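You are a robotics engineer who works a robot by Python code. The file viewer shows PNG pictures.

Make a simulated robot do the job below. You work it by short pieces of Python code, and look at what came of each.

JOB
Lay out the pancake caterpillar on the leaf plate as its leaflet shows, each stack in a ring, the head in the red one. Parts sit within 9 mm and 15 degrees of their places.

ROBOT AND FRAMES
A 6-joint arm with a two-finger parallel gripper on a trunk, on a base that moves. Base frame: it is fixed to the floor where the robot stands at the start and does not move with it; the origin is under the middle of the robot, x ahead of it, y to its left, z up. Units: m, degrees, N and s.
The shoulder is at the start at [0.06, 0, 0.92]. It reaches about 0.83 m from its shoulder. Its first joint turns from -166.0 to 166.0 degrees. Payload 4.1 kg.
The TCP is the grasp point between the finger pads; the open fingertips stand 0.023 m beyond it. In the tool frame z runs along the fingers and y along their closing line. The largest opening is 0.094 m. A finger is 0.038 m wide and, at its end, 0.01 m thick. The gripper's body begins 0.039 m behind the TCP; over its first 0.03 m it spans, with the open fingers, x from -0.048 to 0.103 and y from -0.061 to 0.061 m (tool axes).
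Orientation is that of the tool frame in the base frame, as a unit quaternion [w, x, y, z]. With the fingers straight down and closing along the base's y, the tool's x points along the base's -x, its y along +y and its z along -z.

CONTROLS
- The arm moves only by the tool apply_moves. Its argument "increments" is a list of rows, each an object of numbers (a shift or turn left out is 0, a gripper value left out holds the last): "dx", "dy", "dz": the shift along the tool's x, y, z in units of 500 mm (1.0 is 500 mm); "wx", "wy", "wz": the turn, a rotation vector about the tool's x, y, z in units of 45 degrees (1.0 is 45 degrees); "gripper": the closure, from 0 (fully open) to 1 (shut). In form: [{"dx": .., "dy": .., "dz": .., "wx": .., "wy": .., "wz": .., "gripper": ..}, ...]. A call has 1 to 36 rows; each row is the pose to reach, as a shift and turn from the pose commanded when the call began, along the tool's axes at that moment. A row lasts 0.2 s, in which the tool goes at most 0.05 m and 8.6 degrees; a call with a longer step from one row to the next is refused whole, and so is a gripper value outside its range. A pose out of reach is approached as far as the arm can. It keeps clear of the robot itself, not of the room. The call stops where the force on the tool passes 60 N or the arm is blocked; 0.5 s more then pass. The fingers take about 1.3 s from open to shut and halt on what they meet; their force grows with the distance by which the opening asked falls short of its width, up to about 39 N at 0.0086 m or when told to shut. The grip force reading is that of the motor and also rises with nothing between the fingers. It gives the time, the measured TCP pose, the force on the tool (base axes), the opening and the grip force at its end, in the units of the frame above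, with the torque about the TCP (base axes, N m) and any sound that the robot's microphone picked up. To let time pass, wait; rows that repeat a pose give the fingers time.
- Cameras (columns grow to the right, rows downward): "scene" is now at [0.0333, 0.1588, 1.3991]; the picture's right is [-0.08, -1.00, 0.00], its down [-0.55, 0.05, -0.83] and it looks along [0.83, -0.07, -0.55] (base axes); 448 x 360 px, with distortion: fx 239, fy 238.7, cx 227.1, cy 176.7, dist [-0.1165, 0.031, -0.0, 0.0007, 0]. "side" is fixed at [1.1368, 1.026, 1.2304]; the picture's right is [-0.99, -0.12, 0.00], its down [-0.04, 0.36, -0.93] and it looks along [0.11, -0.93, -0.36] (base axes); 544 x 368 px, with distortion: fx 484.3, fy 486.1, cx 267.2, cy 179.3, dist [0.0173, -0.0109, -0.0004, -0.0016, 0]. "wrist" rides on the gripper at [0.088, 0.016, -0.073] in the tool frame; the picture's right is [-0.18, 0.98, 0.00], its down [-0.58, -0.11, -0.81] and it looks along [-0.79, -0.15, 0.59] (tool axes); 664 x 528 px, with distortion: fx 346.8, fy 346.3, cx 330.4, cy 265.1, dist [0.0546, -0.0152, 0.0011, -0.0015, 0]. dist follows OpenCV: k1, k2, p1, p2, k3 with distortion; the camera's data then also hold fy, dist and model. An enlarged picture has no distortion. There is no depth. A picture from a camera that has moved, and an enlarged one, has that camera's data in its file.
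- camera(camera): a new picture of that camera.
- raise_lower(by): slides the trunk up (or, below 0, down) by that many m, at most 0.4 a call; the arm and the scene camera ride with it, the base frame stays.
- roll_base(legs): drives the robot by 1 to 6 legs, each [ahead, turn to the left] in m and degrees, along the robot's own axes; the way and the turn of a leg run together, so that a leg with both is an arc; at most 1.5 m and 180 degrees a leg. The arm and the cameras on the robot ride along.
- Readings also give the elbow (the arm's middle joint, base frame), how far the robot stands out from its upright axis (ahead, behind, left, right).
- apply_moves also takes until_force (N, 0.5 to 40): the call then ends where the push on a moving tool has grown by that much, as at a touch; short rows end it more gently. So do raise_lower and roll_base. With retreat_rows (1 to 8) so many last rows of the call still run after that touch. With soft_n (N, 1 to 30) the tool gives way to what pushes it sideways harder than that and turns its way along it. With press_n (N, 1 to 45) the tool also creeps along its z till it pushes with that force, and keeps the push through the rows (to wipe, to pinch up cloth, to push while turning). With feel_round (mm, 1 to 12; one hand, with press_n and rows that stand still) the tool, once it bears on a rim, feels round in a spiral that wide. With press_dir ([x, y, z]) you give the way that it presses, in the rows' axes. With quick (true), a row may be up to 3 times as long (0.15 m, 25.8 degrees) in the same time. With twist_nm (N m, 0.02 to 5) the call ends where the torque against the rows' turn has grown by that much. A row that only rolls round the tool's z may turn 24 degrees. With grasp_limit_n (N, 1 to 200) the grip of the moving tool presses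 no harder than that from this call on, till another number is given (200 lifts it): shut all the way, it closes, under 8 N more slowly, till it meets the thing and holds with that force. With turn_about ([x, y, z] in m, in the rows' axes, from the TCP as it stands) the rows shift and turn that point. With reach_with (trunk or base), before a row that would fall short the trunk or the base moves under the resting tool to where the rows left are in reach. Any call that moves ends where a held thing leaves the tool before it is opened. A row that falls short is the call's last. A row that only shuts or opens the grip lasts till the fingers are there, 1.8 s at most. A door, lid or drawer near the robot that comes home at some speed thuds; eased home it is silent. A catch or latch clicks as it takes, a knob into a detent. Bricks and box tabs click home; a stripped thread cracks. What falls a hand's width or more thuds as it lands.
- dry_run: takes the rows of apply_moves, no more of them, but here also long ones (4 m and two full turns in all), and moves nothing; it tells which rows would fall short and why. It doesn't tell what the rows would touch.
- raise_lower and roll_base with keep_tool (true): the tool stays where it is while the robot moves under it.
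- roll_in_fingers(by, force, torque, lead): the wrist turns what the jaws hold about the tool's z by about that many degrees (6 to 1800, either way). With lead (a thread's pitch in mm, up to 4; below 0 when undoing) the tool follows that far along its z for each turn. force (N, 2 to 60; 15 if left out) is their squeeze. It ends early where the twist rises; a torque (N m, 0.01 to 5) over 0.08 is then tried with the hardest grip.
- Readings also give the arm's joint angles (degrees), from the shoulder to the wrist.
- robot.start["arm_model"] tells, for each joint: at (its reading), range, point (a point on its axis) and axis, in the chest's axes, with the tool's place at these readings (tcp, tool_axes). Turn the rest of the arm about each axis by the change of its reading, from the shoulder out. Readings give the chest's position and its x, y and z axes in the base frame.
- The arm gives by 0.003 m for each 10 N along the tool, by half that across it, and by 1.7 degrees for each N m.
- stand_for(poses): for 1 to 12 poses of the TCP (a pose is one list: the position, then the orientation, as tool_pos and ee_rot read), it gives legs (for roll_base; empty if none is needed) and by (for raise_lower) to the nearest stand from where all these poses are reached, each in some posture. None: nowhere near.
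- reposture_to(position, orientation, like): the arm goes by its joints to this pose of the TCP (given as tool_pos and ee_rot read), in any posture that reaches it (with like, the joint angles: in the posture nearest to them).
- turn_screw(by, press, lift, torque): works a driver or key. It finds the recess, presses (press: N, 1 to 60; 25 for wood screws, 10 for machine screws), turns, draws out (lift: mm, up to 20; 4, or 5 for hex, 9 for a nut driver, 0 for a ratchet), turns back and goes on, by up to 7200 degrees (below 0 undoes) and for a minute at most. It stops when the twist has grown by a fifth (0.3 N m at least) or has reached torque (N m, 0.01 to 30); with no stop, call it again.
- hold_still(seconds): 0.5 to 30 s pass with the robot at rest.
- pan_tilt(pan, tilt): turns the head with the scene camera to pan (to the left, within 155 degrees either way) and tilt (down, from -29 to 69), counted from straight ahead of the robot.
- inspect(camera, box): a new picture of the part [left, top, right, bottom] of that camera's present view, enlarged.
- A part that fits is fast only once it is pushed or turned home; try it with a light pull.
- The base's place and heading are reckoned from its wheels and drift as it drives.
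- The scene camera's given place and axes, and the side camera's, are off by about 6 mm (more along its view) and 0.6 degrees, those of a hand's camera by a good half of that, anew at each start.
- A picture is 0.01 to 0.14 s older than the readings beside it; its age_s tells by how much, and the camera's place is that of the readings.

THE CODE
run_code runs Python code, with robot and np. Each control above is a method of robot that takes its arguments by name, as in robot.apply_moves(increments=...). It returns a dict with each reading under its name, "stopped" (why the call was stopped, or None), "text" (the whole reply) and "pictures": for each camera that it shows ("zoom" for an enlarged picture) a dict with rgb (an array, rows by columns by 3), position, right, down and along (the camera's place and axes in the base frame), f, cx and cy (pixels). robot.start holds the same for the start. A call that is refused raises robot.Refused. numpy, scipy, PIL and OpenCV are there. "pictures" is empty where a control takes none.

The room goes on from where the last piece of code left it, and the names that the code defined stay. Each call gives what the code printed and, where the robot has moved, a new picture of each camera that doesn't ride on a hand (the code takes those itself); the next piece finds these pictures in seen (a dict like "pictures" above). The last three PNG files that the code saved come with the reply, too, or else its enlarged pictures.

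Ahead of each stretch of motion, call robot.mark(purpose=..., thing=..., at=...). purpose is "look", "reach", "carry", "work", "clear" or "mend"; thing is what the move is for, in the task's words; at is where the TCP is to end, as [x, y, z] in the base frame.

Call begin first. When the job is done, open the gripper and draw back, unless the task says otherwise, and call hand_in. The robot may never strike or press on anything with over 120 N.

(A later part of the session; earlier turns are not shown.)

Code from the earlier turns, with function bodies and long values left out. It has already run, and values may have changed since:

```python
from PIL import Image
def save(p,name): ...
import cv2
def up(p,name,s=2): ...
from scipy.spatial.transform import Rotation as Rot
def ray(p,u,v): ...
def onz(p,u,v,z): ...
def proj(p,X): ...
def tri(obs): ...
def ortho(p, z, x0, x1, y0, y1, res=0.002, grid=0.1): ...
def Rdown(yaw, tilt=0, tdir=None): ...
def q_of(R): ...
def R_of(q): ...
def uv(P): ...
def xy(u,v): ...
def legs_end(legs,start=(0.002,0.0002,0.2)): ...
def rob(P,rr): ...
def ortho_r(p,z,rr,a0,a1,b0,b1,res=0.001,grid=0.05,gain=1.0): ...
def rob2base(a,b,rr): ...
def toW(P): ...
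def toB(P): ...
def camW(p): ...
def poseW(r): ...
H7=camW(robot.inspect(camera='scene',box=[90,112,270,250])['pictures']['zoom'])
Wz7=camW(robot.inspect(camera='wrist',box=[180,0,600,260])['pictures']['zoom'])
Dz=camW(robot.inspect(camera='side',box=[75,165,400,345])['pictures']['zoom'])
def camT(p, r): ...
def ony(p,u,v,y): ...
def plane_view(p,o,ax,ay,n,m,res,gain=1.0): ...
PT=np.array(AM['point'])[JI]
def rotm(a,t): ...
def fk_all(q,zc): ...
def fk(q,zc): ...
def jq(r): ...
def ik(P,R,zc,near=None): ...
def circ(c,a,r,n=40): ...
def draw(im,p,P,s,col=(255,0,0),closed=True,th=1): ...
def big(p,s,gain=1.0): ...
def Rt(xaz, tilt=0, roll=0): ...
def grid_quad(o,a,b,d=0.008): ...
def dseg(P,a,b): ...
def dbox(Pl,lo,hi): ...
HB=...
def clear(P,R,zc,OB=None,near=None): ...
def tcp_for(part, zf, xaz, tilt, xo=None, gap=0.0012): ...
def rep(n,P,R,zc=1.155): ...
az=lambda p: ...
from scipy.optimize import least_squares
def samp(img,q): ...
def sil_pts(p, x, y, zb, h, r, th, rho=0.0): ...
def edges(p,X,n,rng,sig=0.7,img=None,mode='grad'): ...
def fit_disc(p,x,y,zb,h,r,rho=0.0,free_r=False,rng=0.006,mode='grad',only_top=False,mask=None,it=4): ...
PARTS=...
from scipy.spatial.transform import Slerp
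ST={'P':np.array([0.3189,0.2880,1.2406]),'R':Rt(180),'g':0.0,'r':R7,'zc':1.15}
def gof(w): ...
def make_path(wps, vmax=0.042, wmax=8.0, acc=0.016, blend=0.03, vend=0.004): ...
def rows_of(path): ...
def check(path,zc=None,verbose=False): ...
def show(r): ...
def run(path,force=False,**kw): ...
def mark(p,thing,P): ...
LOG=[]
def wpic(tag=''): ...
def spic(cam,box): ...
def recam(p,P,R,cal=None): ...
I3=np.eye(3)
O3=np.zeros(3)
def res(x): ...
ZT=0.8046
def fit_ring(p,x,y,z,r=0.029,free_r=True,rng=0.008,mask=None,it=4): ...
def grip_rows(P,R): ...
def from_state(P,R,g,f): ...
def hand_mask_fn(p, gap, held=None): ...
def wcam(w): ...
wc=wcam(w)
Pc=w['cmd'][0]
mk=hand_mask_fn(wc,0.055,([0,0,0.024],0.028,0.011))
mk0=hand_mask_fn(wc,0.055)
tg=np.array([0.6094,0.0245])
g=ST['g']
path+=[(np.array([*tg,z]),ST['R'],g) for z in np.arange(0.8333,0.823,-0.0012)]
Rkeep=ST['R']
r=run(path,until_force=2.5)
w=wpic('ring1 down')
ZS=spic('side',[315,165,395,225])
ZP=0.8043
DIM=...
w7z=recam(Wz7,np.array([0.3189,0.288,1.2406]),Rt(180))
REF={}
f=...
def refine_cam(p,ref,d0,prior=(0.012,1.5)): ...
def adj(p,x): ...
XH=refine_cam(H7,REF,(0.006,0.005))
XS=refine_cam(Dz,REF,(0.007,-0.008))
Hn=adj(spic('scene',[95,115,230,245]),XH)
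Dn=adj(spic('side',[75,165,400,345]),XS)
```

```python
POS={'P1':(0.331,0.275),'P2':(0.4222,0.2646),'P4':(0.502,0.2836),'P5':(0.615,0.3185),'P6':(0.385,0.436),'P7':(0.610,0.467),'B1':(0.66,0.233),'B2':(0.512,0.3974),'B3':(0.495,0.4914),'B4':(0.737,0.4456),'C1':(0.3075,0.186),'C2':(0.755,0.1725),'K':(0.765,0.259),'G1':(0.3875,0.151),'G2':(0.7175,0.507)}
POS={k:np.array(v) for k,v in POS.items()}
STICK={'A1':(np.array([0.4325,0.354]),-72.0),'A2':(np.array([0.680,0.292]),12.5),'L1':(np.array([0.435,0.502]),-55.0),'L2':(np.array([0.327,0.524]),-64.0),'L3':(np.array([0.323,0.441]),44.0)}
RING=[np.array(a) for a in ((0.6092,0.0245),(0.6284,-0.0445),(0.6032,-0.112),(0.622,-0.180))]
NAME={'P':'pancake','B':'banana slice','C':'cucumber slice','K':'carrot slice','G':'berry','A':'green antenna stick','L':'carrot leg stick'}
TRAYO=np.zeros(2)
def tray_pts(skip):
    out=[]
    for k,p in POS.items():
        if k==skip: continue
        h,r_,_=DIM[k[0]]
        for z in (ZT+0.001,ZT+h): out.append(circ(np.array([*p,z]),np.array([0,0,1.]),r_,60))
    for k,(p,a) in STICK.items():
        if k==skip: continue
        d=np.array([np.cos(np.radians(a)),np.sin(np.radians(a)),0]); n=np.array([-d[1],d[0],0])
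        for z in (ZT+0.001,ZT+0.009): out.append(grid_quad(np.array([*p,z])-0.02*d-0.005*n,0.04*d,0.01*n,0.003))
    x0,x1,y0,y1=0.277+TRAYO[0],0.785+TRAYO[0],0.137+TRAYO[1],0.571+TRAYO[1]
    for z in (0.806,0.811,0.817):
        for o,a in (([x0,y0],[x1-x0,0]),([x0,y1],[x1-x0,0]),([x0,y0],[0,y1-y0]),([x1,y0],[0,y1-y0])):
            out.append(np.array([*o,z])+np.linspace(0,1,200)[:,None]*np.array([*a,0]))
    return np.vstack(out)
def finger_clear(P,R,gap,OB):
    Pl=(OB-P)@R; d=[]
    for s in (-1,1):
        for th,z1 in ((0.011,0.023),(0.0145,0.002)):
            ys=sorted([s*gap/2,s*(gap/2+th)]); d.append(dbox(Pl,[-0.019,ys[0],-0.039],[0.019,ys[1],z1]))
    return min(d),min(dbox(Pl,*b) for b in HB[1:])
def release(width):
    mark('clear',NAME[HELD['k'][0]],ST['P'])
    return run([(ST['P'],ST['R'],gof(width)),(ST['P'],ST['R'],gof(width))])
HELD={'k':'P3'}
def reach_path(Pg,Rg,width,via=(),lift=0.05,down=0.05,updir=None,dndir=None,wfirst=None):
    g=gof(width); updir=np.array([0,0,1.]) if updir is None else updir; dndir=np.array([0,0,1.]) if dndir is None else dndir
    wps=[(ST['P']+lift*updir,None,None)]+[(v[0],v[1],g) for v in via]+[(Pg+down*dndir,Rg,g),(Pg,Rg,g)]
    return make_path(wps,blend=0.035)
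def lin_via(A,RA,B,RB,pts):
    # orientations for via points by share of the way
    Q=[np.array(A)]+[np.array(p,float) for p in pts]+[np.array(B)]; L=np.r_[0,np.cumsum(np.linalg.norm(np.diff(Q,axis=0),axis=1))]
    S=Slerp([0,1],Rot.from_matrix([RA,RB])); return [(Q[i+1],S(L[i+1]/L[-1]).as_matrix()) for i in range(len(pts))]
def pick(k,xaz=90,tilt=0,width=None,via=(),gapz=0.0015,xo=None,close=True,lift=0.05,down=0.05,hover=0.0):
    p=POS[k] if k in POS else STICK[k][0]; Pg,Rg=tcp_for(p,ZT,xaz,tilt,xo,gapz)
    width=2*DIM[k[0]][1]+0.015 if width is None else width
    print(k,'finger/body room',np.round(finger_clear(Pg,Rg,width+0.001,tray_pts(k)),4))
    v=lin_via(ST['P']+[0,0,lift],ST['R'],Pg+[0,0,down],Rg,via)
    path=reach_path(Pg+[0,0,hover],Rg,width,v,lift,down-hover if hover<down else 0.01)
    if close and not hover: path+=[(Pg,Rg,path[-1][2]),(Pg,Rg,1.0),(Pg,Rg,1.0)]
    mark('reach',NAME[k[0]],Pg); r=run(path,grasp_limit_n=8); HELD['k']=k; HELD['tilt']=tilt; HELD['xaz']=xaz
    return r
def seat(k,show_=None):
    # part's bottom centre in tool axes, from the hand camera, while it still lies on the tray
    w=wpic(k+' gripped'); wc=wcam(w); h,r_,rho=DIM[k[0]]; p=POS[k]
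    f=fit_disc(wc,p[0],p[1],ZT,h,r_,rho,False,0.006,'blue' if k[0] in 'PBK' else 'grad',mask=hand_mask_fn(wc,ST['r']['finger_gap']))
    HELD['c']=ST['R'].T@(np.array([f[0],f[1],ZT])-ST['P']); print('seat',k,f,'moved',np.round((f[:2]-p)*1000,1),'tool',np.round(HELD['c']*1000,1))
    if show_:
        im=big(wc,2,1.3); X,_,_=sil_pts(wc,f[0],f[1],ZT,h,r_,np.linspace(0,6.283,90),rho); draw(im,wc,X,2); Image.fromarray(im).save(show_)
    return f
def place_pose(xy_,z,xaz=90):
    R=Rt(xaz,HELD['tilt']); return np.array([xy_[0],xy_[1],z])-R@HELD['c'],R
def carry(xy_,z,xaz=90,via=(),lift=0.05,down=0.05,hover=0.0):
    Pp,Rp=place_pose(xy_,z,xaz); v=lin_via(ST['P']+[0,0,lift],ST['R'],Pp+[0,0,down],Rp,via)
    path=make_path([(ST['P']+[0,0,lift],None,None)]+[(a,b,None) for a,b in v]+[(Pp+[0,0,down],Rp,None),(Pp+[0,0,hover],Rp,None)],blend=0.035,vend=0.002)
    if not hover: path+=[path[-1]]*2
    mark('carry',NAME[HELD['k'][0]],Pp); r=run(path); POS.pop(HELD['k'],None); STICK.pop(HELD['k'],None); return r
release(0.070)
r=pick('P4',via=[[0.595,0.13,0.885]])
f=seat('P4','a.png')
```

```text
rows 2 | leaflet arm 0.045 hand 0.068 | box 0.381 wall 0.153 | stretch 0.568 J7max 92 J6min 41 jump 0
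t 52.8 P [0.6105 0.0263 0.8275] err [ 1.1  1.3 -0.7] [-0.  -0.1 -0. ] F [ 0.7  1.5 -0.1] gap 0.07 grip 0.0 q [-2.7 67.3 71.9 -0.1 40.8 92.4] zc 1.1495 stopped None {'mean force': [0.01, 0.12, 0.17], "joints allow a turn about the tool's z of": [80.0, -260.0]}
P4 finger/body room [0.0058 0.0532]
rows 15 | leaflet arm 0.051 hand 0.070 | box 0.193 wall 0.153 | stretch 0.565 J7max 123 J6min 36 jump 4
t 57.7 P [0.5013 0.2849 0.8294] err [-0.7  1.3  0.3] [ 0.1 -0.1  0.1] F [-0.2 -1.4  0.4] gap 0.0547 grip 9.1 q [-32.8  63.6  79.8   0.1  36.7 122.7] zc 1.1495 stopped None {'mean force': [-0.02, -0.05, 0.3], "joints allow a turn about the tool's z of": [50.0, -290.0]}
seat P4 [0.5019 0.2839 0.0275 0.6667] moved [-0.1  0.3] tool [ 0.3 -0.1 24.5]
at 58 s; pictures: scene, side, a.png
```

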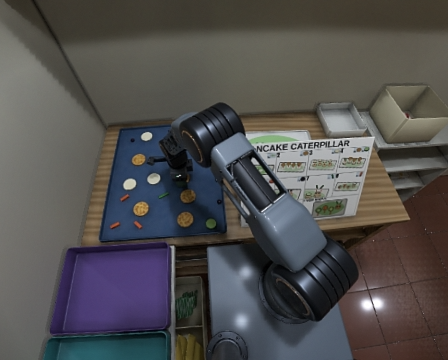

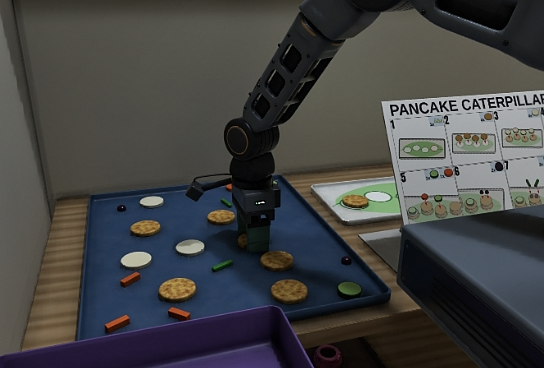

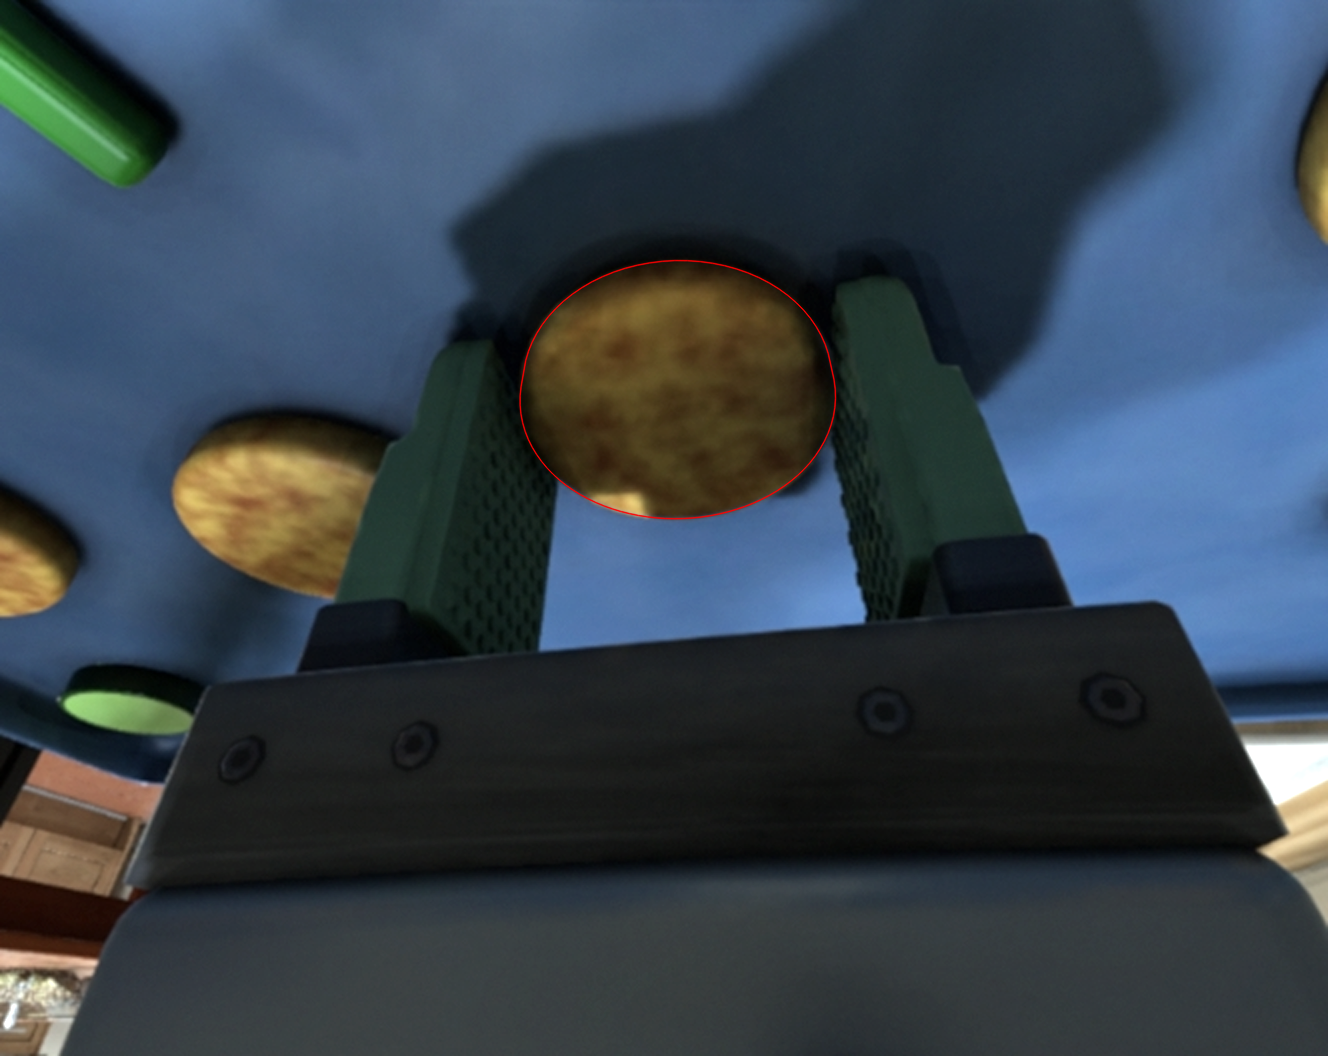

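```python
FA2=spic('scene',[296,192,356,222]); up(FA2,'b.png',3)
LF=spic('scene',[236,128,380,232])
wd=[w for w in LOG if w['tag']=='ring1 down'][0]; wdc=recam(wd,np.array([0.6094,0.025,0.8282]),Rt(90.25))
mk=hand_mask_fn(wdc,0.055,([0,0,0.024],0.028,0.011))
print(fit_ring(wdc,0.609,0.025,ZP,0.030,False,mask=mk,rng=0.004),fit_ring(wdc,0.628,-0.044,ZP,0.030,False,mask=mk,rng=0.006))
Dp=adj(spic('side',[320,175,410,230]),XS); print(fit_ring(Dp,0.628,-0.044,ZP,0.030,False),fit_ring(Dp,0.609,0.025,ZP,0.030,False,rng=0.004,mask=lambda X:X[:,0]<0.6))
r=carry(RING[1],ZP+0.0003,via=[[0.60,0.12,0.885]])
w=wpic('ring2 down'); up(w,'a.png',2); wc=wcam(w); mk=hand_mask_fn(wc,0.055,([0,0,0.024],0.028,0.011))
print(fit_ring(wc,*RING[1],ZP,0.030,False,mask=mk,rng=0.004),fit_ring(wc,*RING[2],ZP,0.030,False,mask=mk,rng=0.006))
up(spic('side',[330,165,410,225]),'c.png',2)
```

```text
None [ 0.6286 -0.0444  0.03    0.2833]
[ 0.6289 -0.0444  0.03    0.825 ] [0.6102 0.0255 0.03   0.25  ]
Traceback (most recent call last):
  File "code24", line 46, in run
    ok=check(path)
  File "code24", line 33, in check
    qn,d,a,h=clear(P,R,zc,near=q); dm=max(dm,d)
             ~~~~~^^^^^^^^^^^^^^^
  File "code22", line 19, in clear
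    q,d=ik(P,R,zc,near)
        ~~^^^^^^^^^^^^^
  File "code21", line 21, in ik
    if d>LU+LF: return None,d
         ~~^~~
TypeError: unsupported operand type(s) for +: 'float' and 'dict'
at 58 s; pictures: b.png
```

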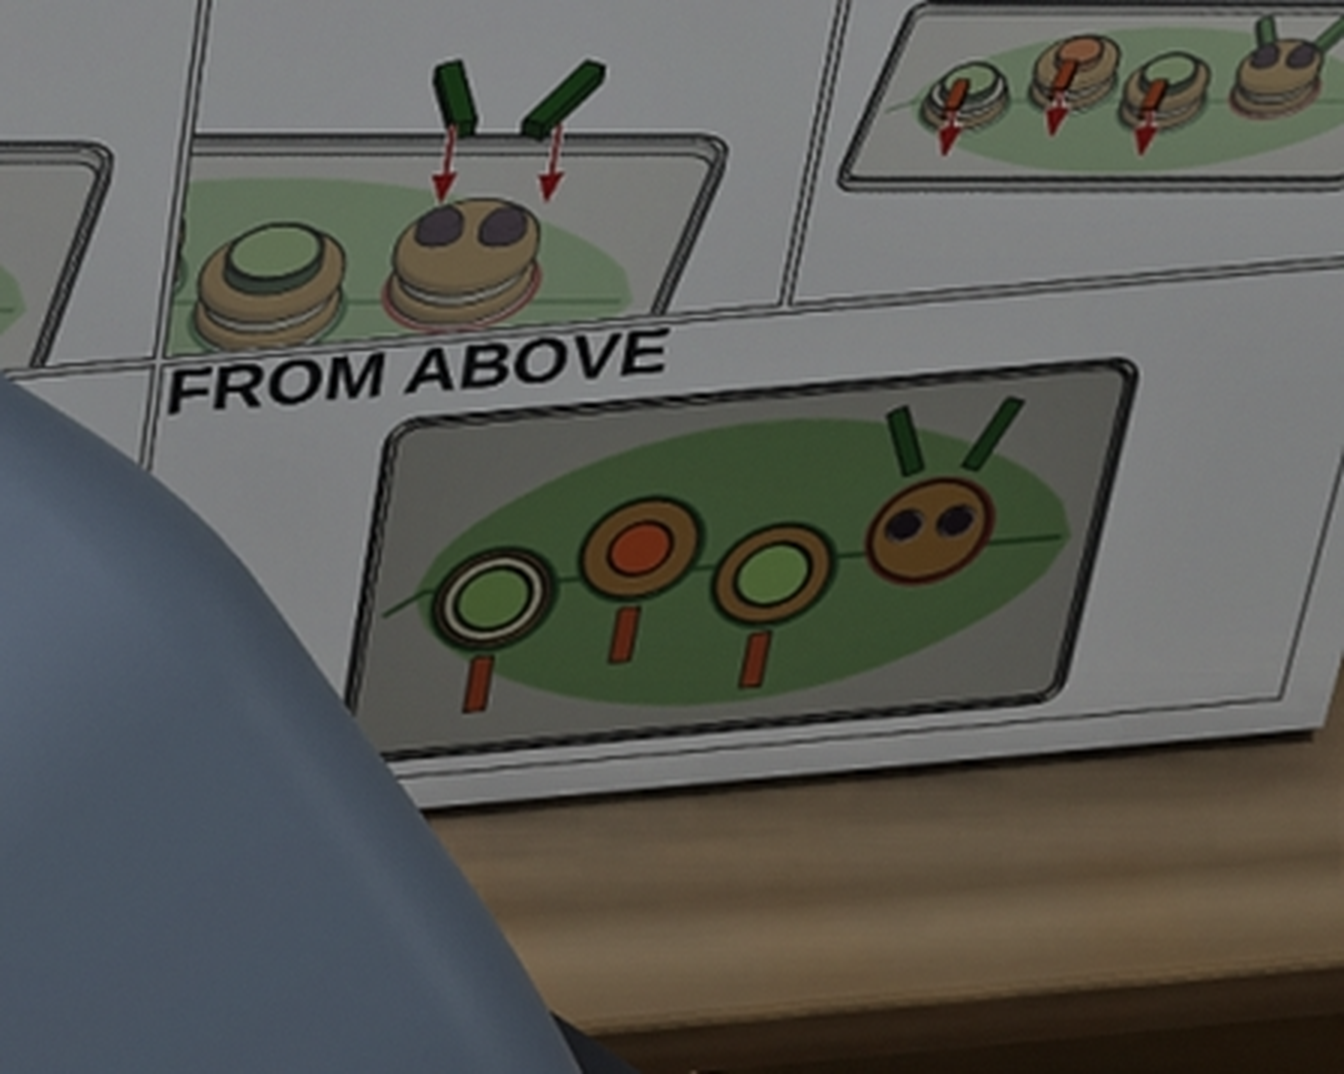

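```python
LEAFPIC=LF; LF=np.linalg.norm(PT[4]-PT[2])
RING[1]=np.array([0.6287,-0.0444])
r=carry(RING[1],ZP+0.0003,via=[[0.60,0.12,0.885]])
w=wpic('ring2 down'); up(w,'a.png',2); wc=wcam(w); mk=hand_mask_fn(wc,0.055,([0,0,0.024],0.028,0.011))
print(fit_ring(wc,*RING[1],ZP,0.030,False,mask=mk,rng=0.004),fit_ring(wc,*RING[2],ZP,0.030,False,mask=mk,rng=0.006))
up(spic('side',[330,165,410,225]),'c.png',2)
sl=np.array([0.153,0,0.266]); sl/=np.linalg.norm(sl); LO=np.array([0.286,0.084,0.80])
im=plane_view(adj(FA2,XH),LO+np.array([0,-0.225,0])+0.105*sl,[0,-1,0],-sl,880,1500,0.000125,1.8)
Image.fromarray(im).save('b.png'); FAim=im
```

```text
rows 16 | leaflet arm 0.048 hand 0.087 | box 0.193 wall 0.134 | stretch 0.588 J7max 123 J6min 37 jump 4
t 61.0 P [ 0.6282 -0.0442  0.8305] err [-0.7  0.6  1.4] [ 0.1 -0.1  0.1] F [-0.4  0.5  3.3] gap 0.0545 grip 9.7 q [ 4.4 70.8 64.   0.  45.4 85.6] zc 1.1496 stopped None {'mean force': [0.09, 0.15, 3.65], "joints allow a turn about the tool's z of": [80.0, -250.0]}
[ 0.6281 -0.0437  0.03    0.3333] [ 0.6035 -0.1096  0.03    0.275 ]
at 61 s; pictures: scene, side, a.png, c.png, b.png
```

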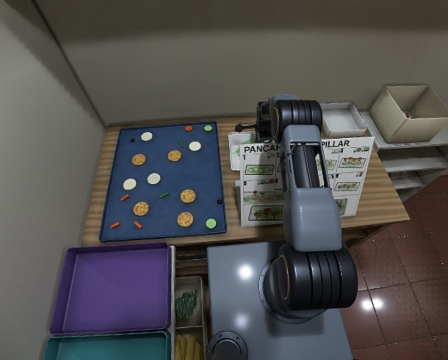

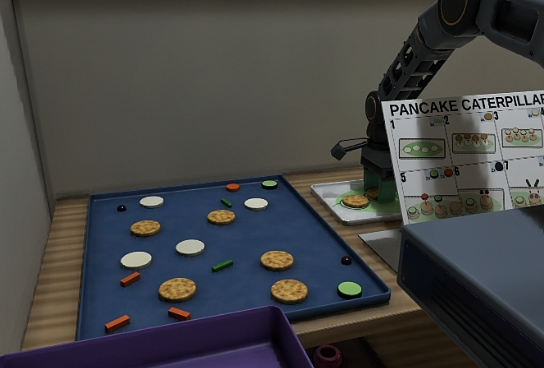

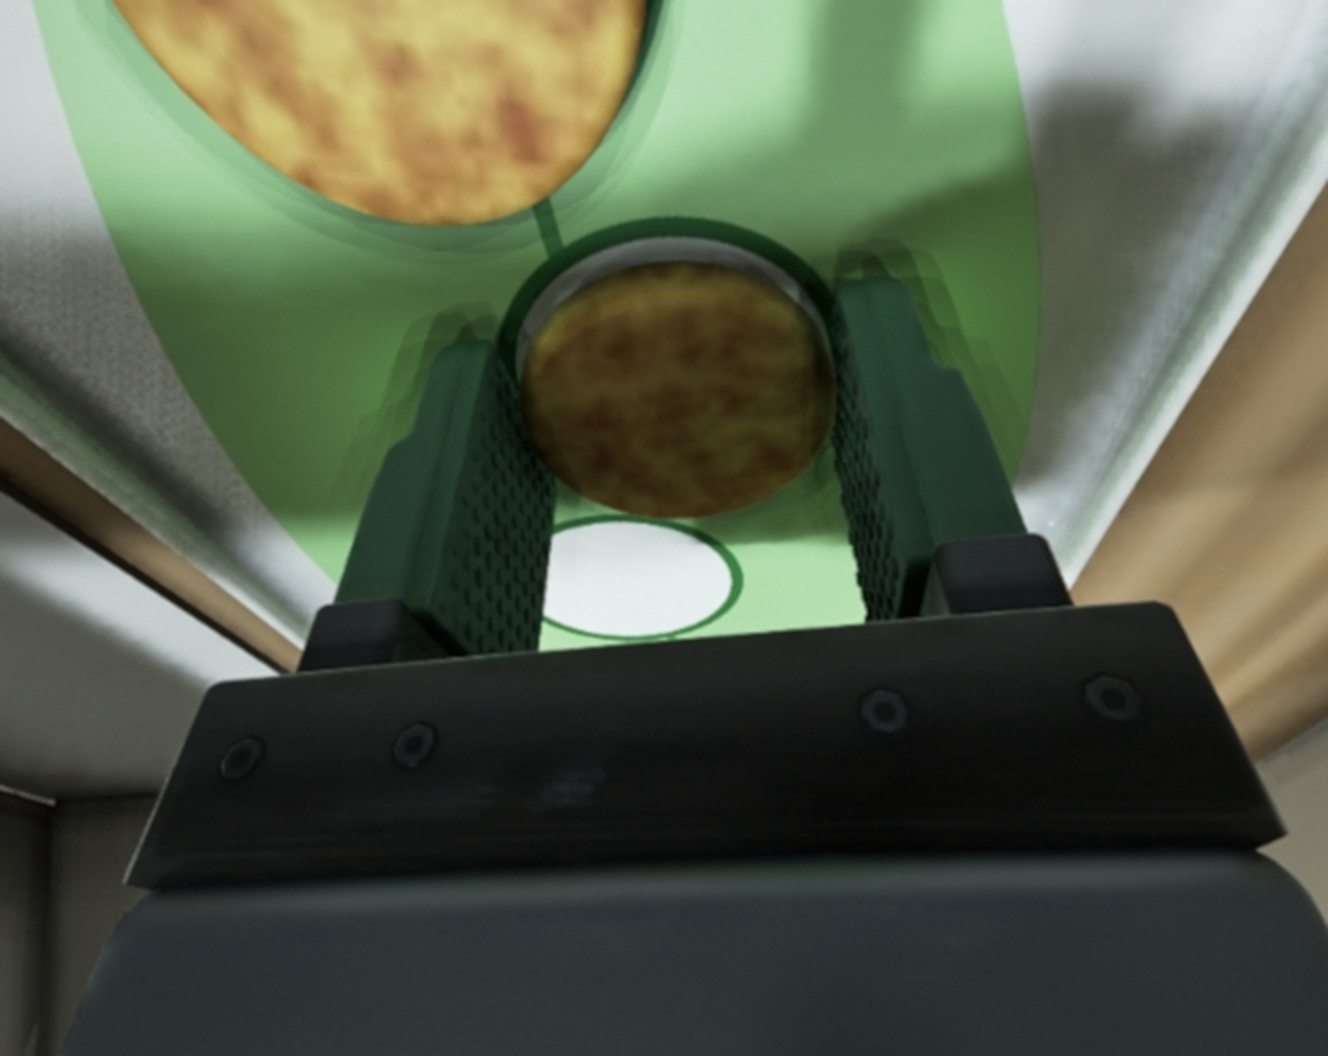

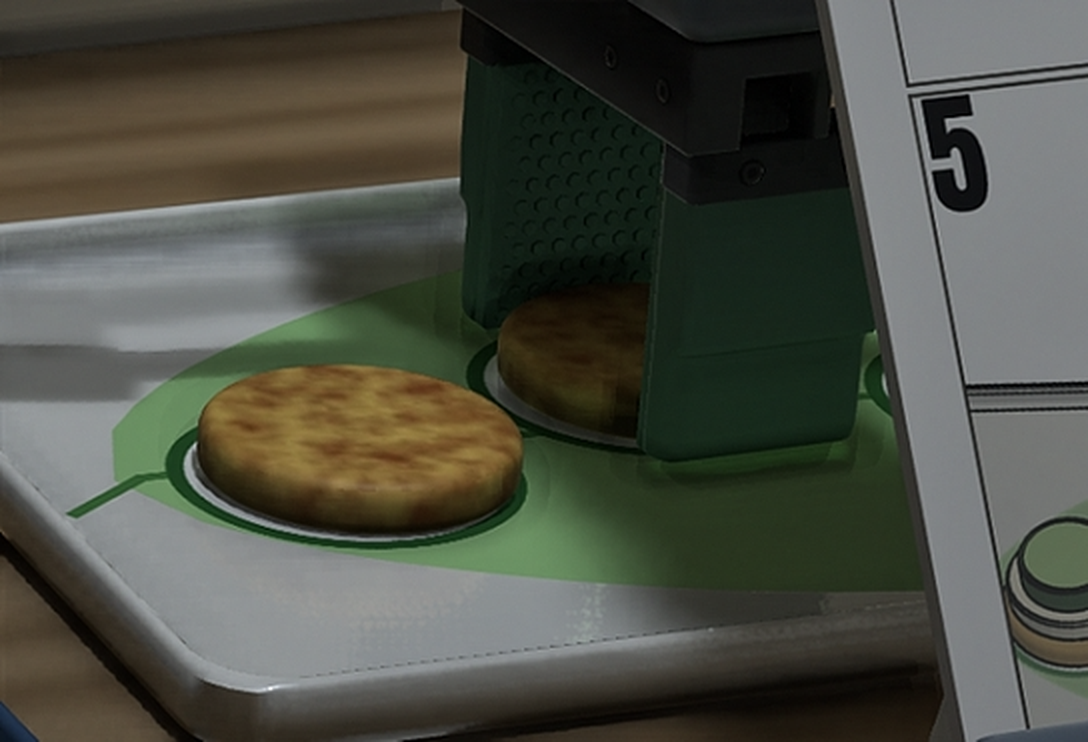

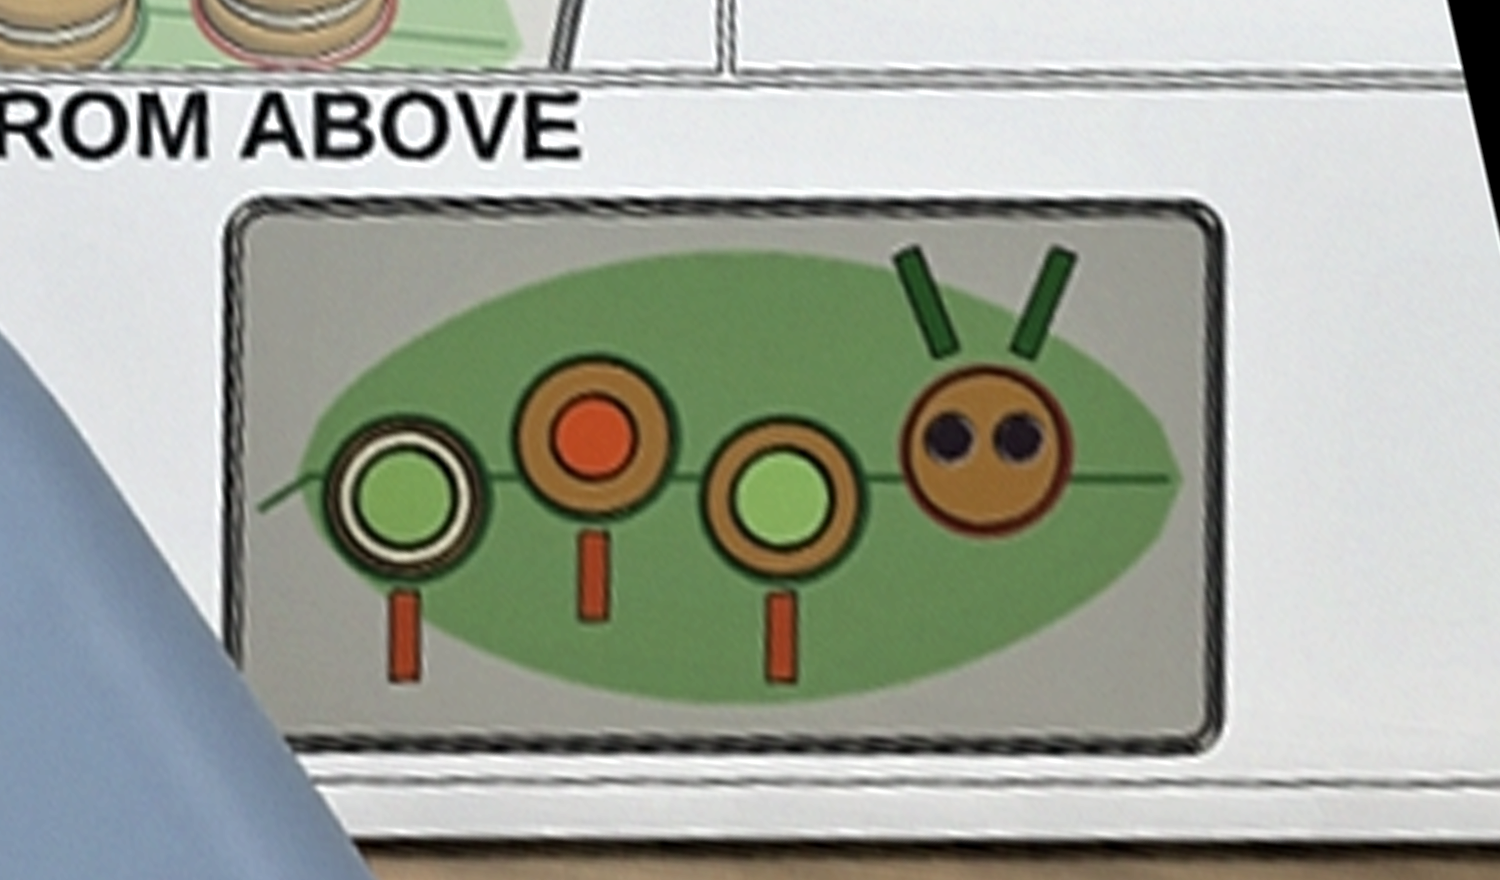

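```python
ZP=0.8053; RING[2]=np.array([0.6034,-0.1108]); RING[3]=np.array([0.6177,-0.1845])
release(0.070)
r=pick('P2',via=[[0.60,0.11,0.885]])
f=seat('P2')
assert 0.05<r['finger_gap']<0.058
r=carry(RING[2],ZP+0.0003,via=[[0.575,0.15,0.885],[0.605,0.0,0.885]])
w=wpic('ring3 down'); up(w,'a.png',2); wc=wcam(w); mk=hand_mask_fn(wc,0.055,([0,0,0.024],0.028,0.011))
print(fit_ring(wc,*RING[2],ZP,0.030,False,mask=mk,rng=0.004),fit_ring(wc,*RING[3],ZP,0.030,False,mask=mk,rng=0.006))
up(spic('side',[330,0,544,225]),'c.png',2)
```

```text
rows 2 | leaflet arm 0.048 hand 0.087 | box 0.381 wall 0.134 | stretch 0.588 J7max 86 J6min 45 jump 0
t 62.0 P [ 0.6286 -0.0448  0.8282] err [-0.3 -0.  -0.9] [ 0.1 -0.1  0.1] F [-0.8 -0.2 -0.4] gap 0.0695 grip 0.0 q [ 4.4 71.  63.9  0.  45.3 85.6] zc 1.1495 stopped None {'mean force': [-0.18, 0.59, 1.67], "joints allow a turn about the tool's z of": [80.0, -250.0]}
P2 finger/body room [0.0172 0.0532]
rows 17 | leaflet arm 0.055 hand 0.071 | box 0.114 wall 0.134 | stretch 0.585 J7max 126 J6min 24 jump 6
t 67.2 P [0.4217 0.2652 0.8301] err [-0.5  0.6  1. ] [ 0.2 -0.2  0.1] F [-0.1  0.2  1.5] gap 0.055 grip 5.5 q [-36.3  55.1 100.4   0.1  24.7 126.2] zc 1.1495 stopped None {'mean force': [0.04, -0.07, 0.21], "joints allow a turn about the tool's z of": [40.0, -300.0]}
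seat P2 [0.4221 0.2649 0.0275 0.6889] moved [-0.1  0.3] tool [ 0.3 -0.1 24.5]
rows 18 | leaflet arm 0.040 hand 0.062 | box 0.116 wall 0.159 | stretch 0.573 J7max 126 J6min 25 jump 6
t 70.9 P [ 0.6025 -0.1104  0.8311] err [-1.   0.7  1. ] [ 0.2 -0.2  0.1] F [ 0.3 -0.1  1.1] gap 0.055 grip 5.3 q [11.5 67.9 70.1 -0.2 42.2 78.6] zc 1.1495 stopped None {'mean force': [-0.11, -0.02, 0.12], "joints allow a turn about the tool's z of": [90.0, -250.0]}
[ 0.6048 -0.11    0.03    0.3083] [ 0.6205 -0.1826  0.03    0.3   ]
at 71 s; pictures: scene, side, a.png, c.png
```

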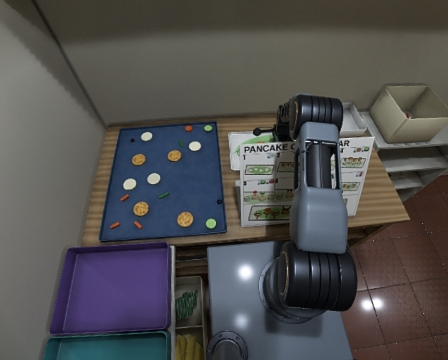

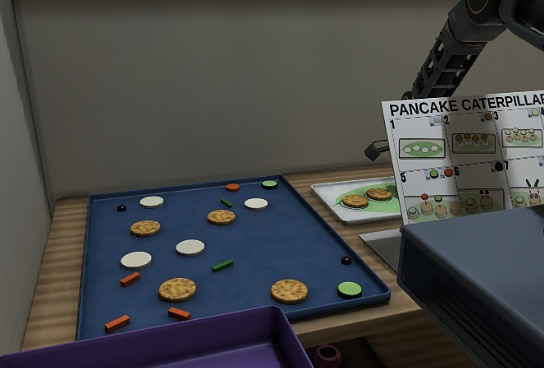

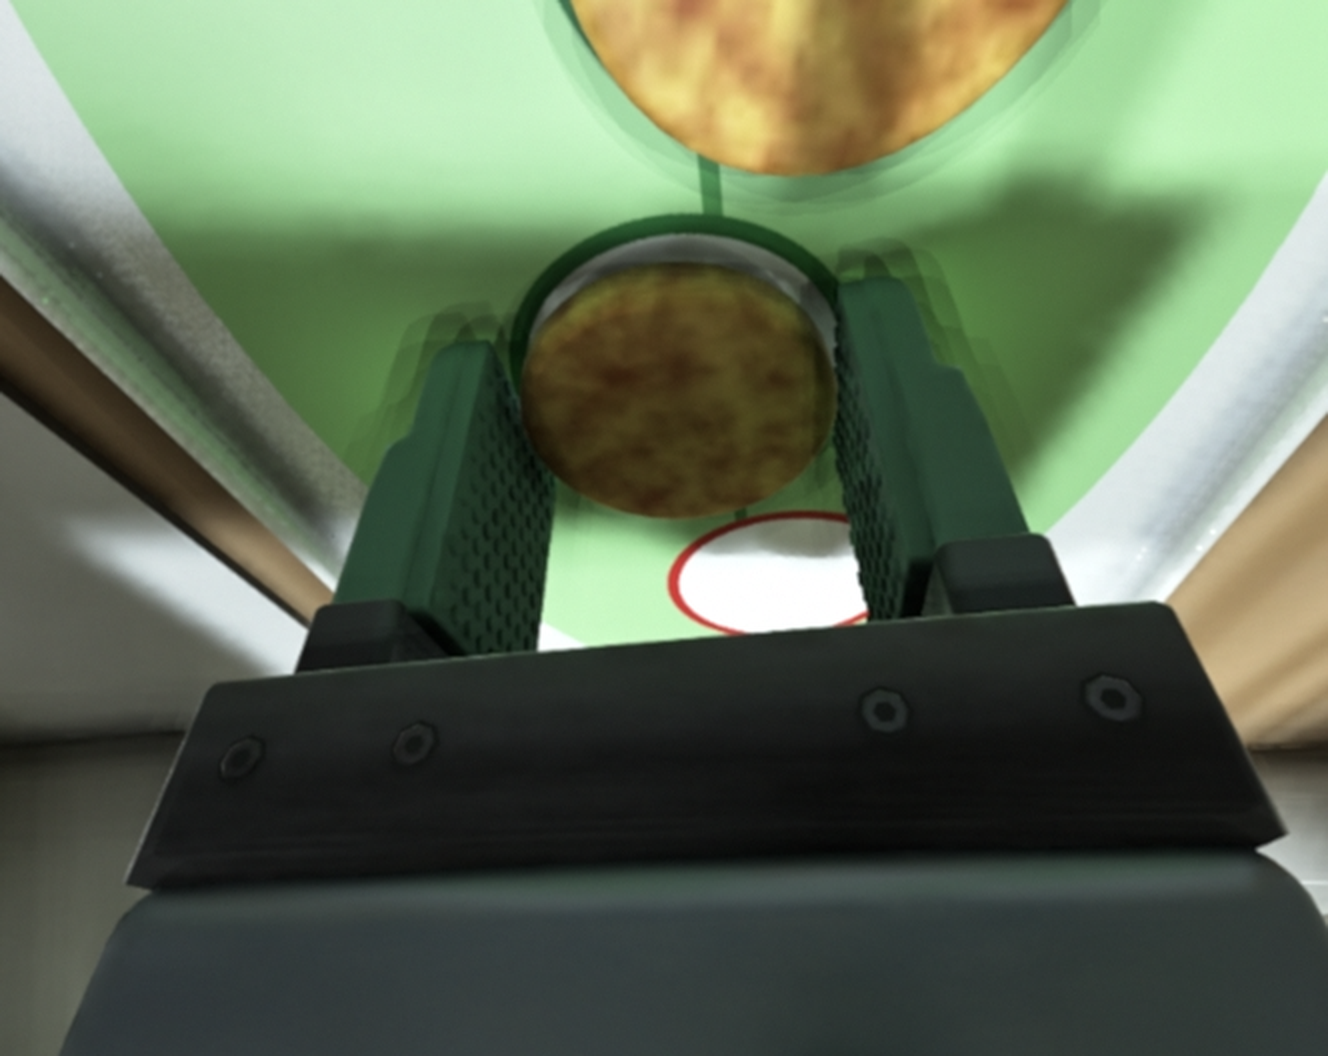

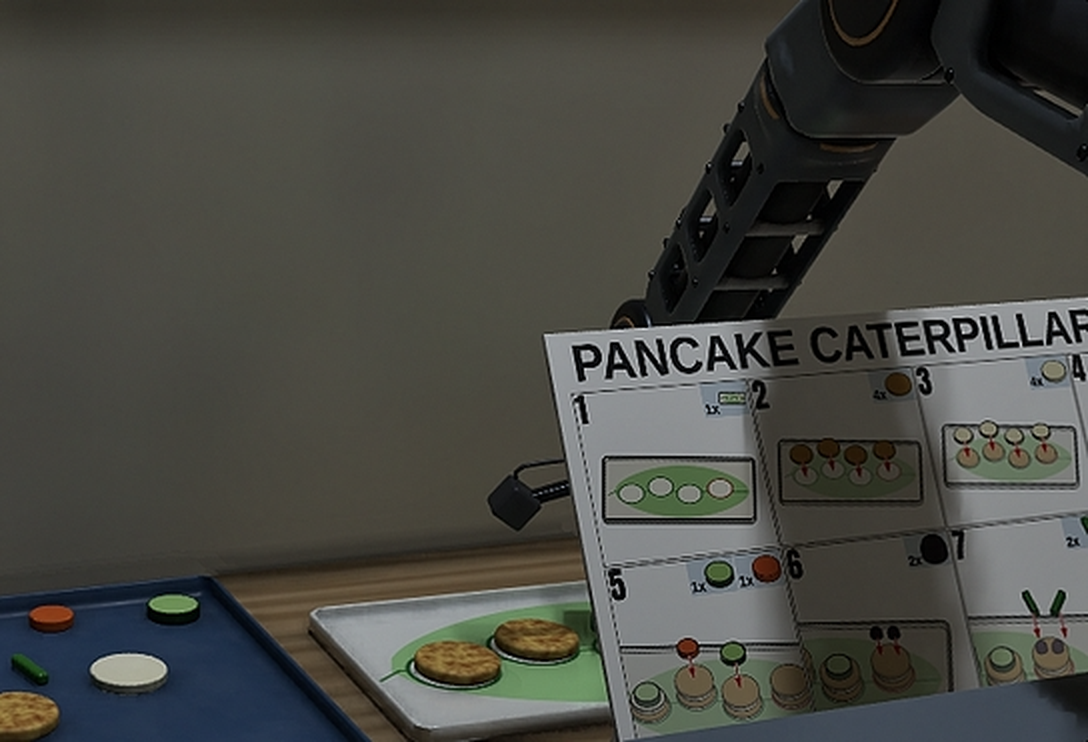

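```python
RING[2]=np.array([0.6043,-0.1105]); RING[3]=np.array([0.6205,-0.183])
release(0.070)
r=pick('P1',via=[[0.605,0.0,0.885],[0.56,0.17,0.885]])
f=seat('P1')
assert 0.05<r['finger_gap']<0.058
r=carry(RING[3],ZP+0.0002,via=[[0.56,0.17,0.885],[0.605,0.0,0.885]])
w=wpic('ring4 down'); up(w,'a.png',2); wc=wcam(w); mk=hand_mask_fn(wc,0.055,([0,0,0.024],0.028,0.011))
print(fit_ring(wc,*RING[3],ZP,0.030,False,mask=mk,rng=0.004))
Hn=adj(spic('scene',[95,115,230,245]),XH); Image.fromarray(ortho(Hn,0.817,0.20,0.83,0.04,0.66,0.0005,0.02)).save('b.png')
```

```text
rows 2 | leaflet arm 0.040 hand 0.062 | box 0.381 wall 0.160 | stretch 0.573 J7max 78 J6min 42 jump 0
t 71.9 P [ 0.6025 -0.1104  0.831 ] err [-1.   0.7  0.9] [ 0.2 -0.2  0.1] F [0.7 1.2 0.6] gap 0.0701 grip 0.0 q [11.5 67.9 70.1 -0.2 42.2 78.6] zc 1.1495 stopped None {'mean force': [-0.22, -0.05, 0.34], "joints allow a turn about the tool's z of": [90.0, -250.0]}
P1 finger/body room [0.0075 0.0511]
rows 21 | leaflet arm 0.047 hand 0.065 | box 0.024 wall 0.158 | stretch 0.570 J7max 135 J6min 15 jump 7
t 77.8 P [0.3306 0.2762 0.8294] err [-0.4  1.2  0.3] [ 0.2 -0.2  0.1] F [ 0.6 -0.9  0.2] gap 0.0548 grip 10.3 q [-45.6  50.2 114.3   0.3  15.7 135.4] zc 1.1495 stopped None {'mean force': [0.0, 0.04, -0.02], "joints allow a turn about the tool's z of": [40.0, -310.0]}
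seat P1 [0.3308 0.2741 0.0275 0.6444] moved [-0.2 -0.9] tool [-0.9 -0.2 24.5]
rows 21 | leaflet arm 0.034 hand 0.073 | box 0.030 wall 0.142 | stretch 0.606 J7max 135 J6min 17 jump 7
t 82.1 P [ 0.6199 -0.1805  0.8306] err [-0.7  1.6  0.6] [ 0.2 -0.2  0.1] F [ 1.  -0.5 -0.3] gap 0.0548 grip 9.8 q [17.8 74.3 56.4 -0.2 49.5 72.4] zc 1.1495 stopped None {'mean force': [0.26, 0.11, -0.55], "joints allow a turn about the tool's z of": [100.0, -240.0]}
None
at 82 s; pictures: scene, side, a.png, b.png
```

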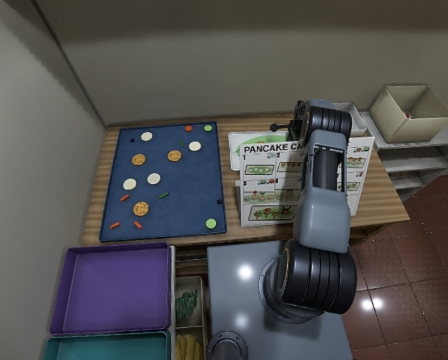

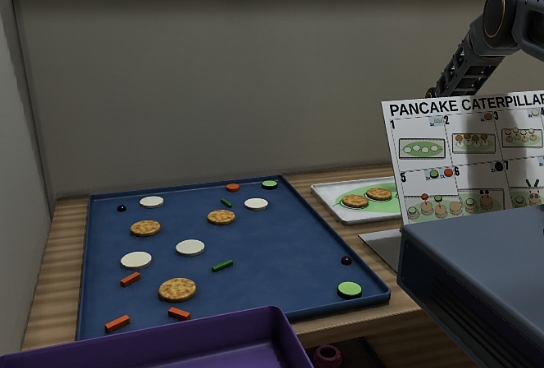

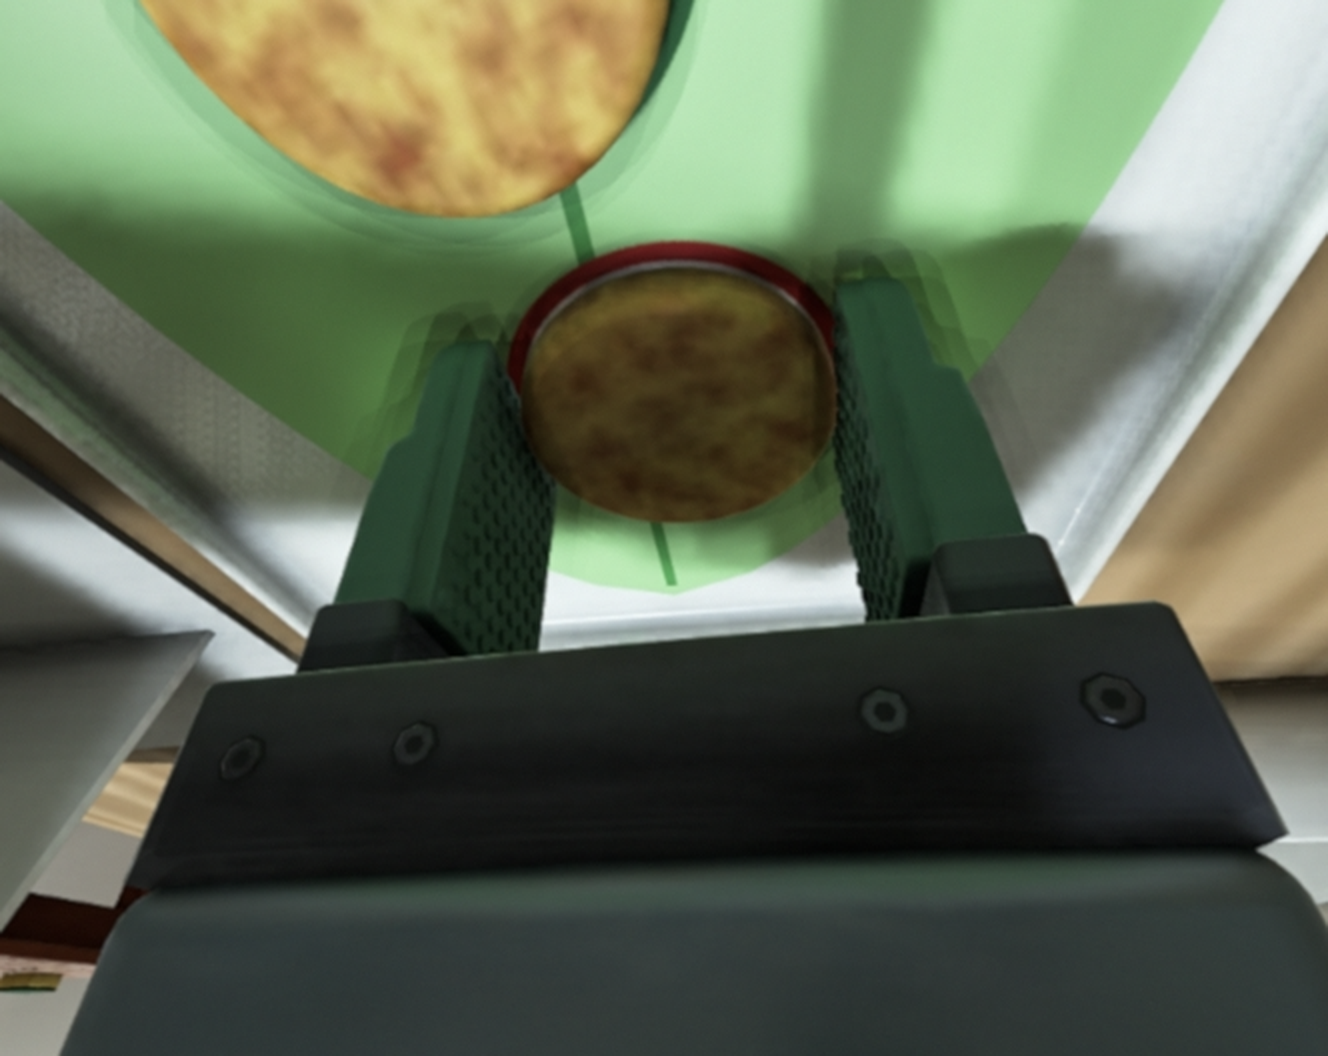

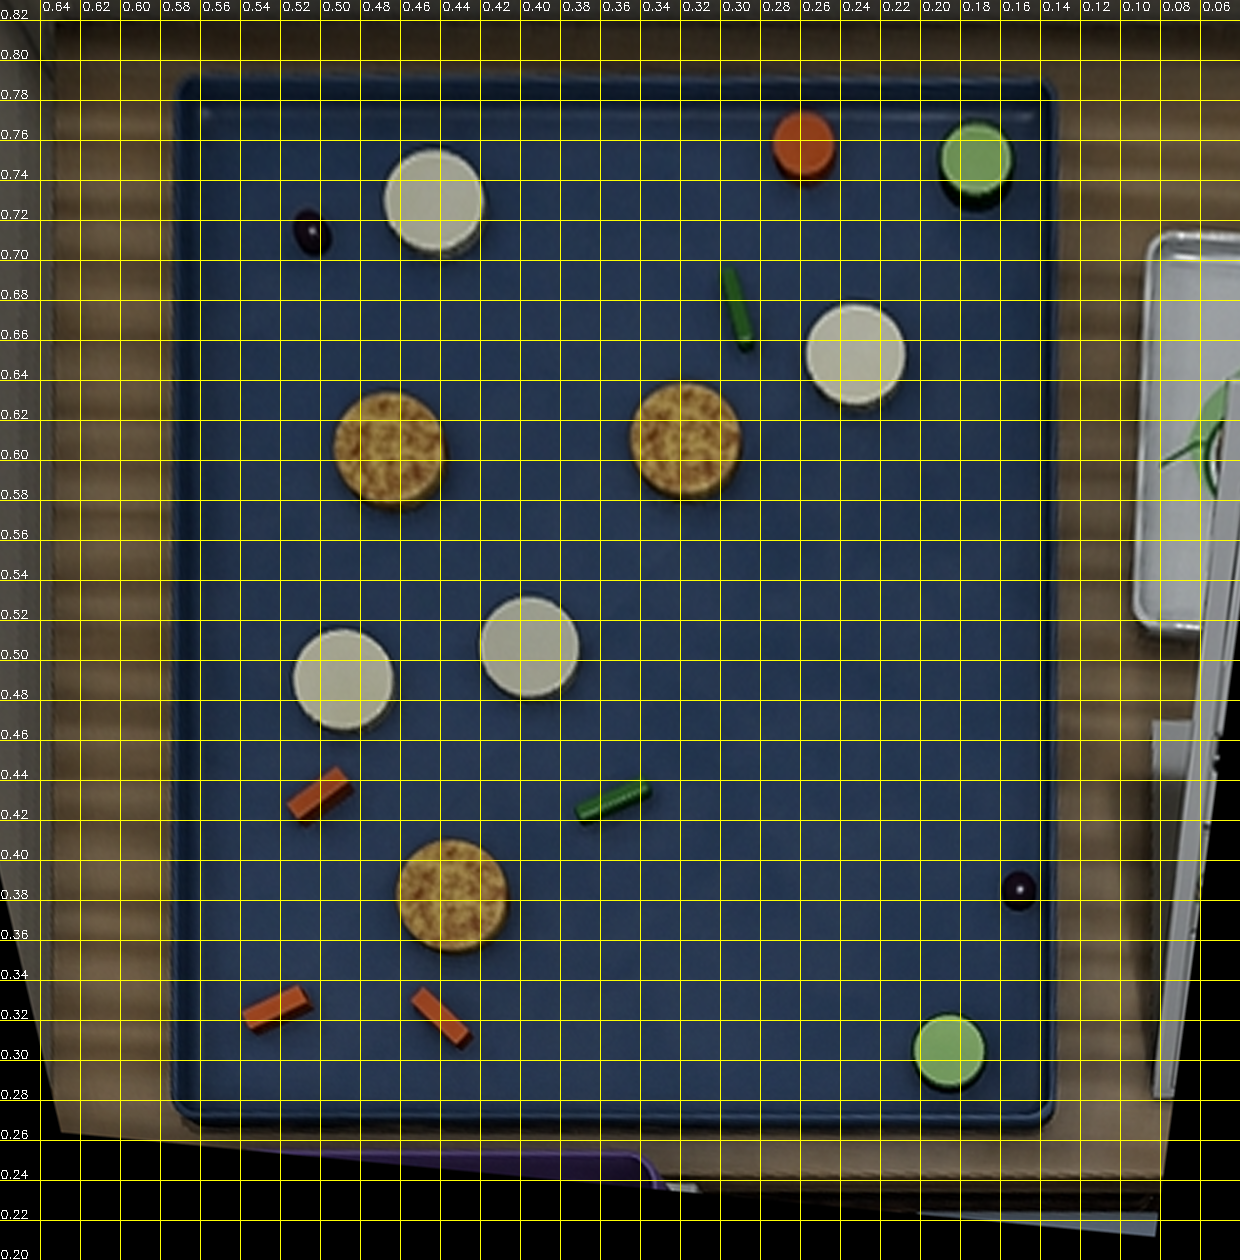

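```python
STACK=[np.array([0.6094,0.025]),np.array([0.6287,-0.0444]),np.array([0.6034,-0.1108]),np.array([0.6205,-0.183])]
RING[3]=np.array([0.6203,-0.1843])
release(0.070)
tgt=np.array([0.273,0.236,1.062])
path=make_path([(ST['P']+[0,0,0.05],None,None),([0.60,0.0,0.91],None,None),([0.53,0.20,0.97],None,gof(0.04)),(tgt,Rt(90),gof(0.024))],blend=0.06)
mark('reach','tray rim',[0.273,0.236,0.830])
r=run(path)
def trunk(by,**kw):
    z0=ST['zc']; r=robot.raise_lower(by=by,**kw)
    if not kw.get('keep_tool'): ST['P']=ST['P']+[0,0,by]
    ST['zc']=r['chest position'][2]; ST['r']=r; show(r); return r
r=trunk(-0.19)
w=wpic('rim hover'); wc=wcam(w); up(w,'a.png',2)
Image.fromarray(ortho(wc,0.817,0.20,0.36,0.12,0.30,0.0002,0.01)).save('b.png')
up(spic('side',[250,200,430,340]),'c.png',2)
```

```text
rows 2 | leaflet arm 0.034 hand 0.079 | box 0.381 wall 0.142 | stretch 0.606 J7max 72 J6min 49 jump 0
t 83.1 P [ 0.6202 -0.1804  0.8304] err [-0.5  1.7  0.4] [ 0.2 -0.2  0.1] F [-0.  -0.5  0.3] gap 0.0696 grip 0.1 q [17.8 74.4 56.3 -0.2 49.5 72.4] zc 1.1495 stopped None {'mean force': [-0.07, 0.06, 0.05], "joints allow a turn about the tool's z of": [100.0, -240.0]}
rows 20 | leaflet arm 0.042 hand 0.045 | box 0.174 wall 0.142 | stretch 0.603 J7max 138 J6min 41 jump 7
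t 87.6 P [0.2734 0.2361 1.0624] err [0.4 0.1 0.4] [0.1 0.  0.3] F [-0.1  0.   0.1] gap 0.0319 grip 0.0 q [-48.    4.3 131.9   0.1  43.8 138.1] zc 1.1495 stopped None {"joints allow a turn about the tool's z of": [30.0, -310.0]}
t 90.6 P [0.2733 0.2359 0.8745] err [ 0.3 -0.1  2.5] [0.1 0.  0.3] F [ 0.7  0.1 -0.2] gap 0.0252 grip 0.0 q [-47.9   4.3 131.8   0.   44.  138.1] zc 0.9602 stopped None {}
at 91 s; pictures: scene, side, a.png, b.png, c.png
```

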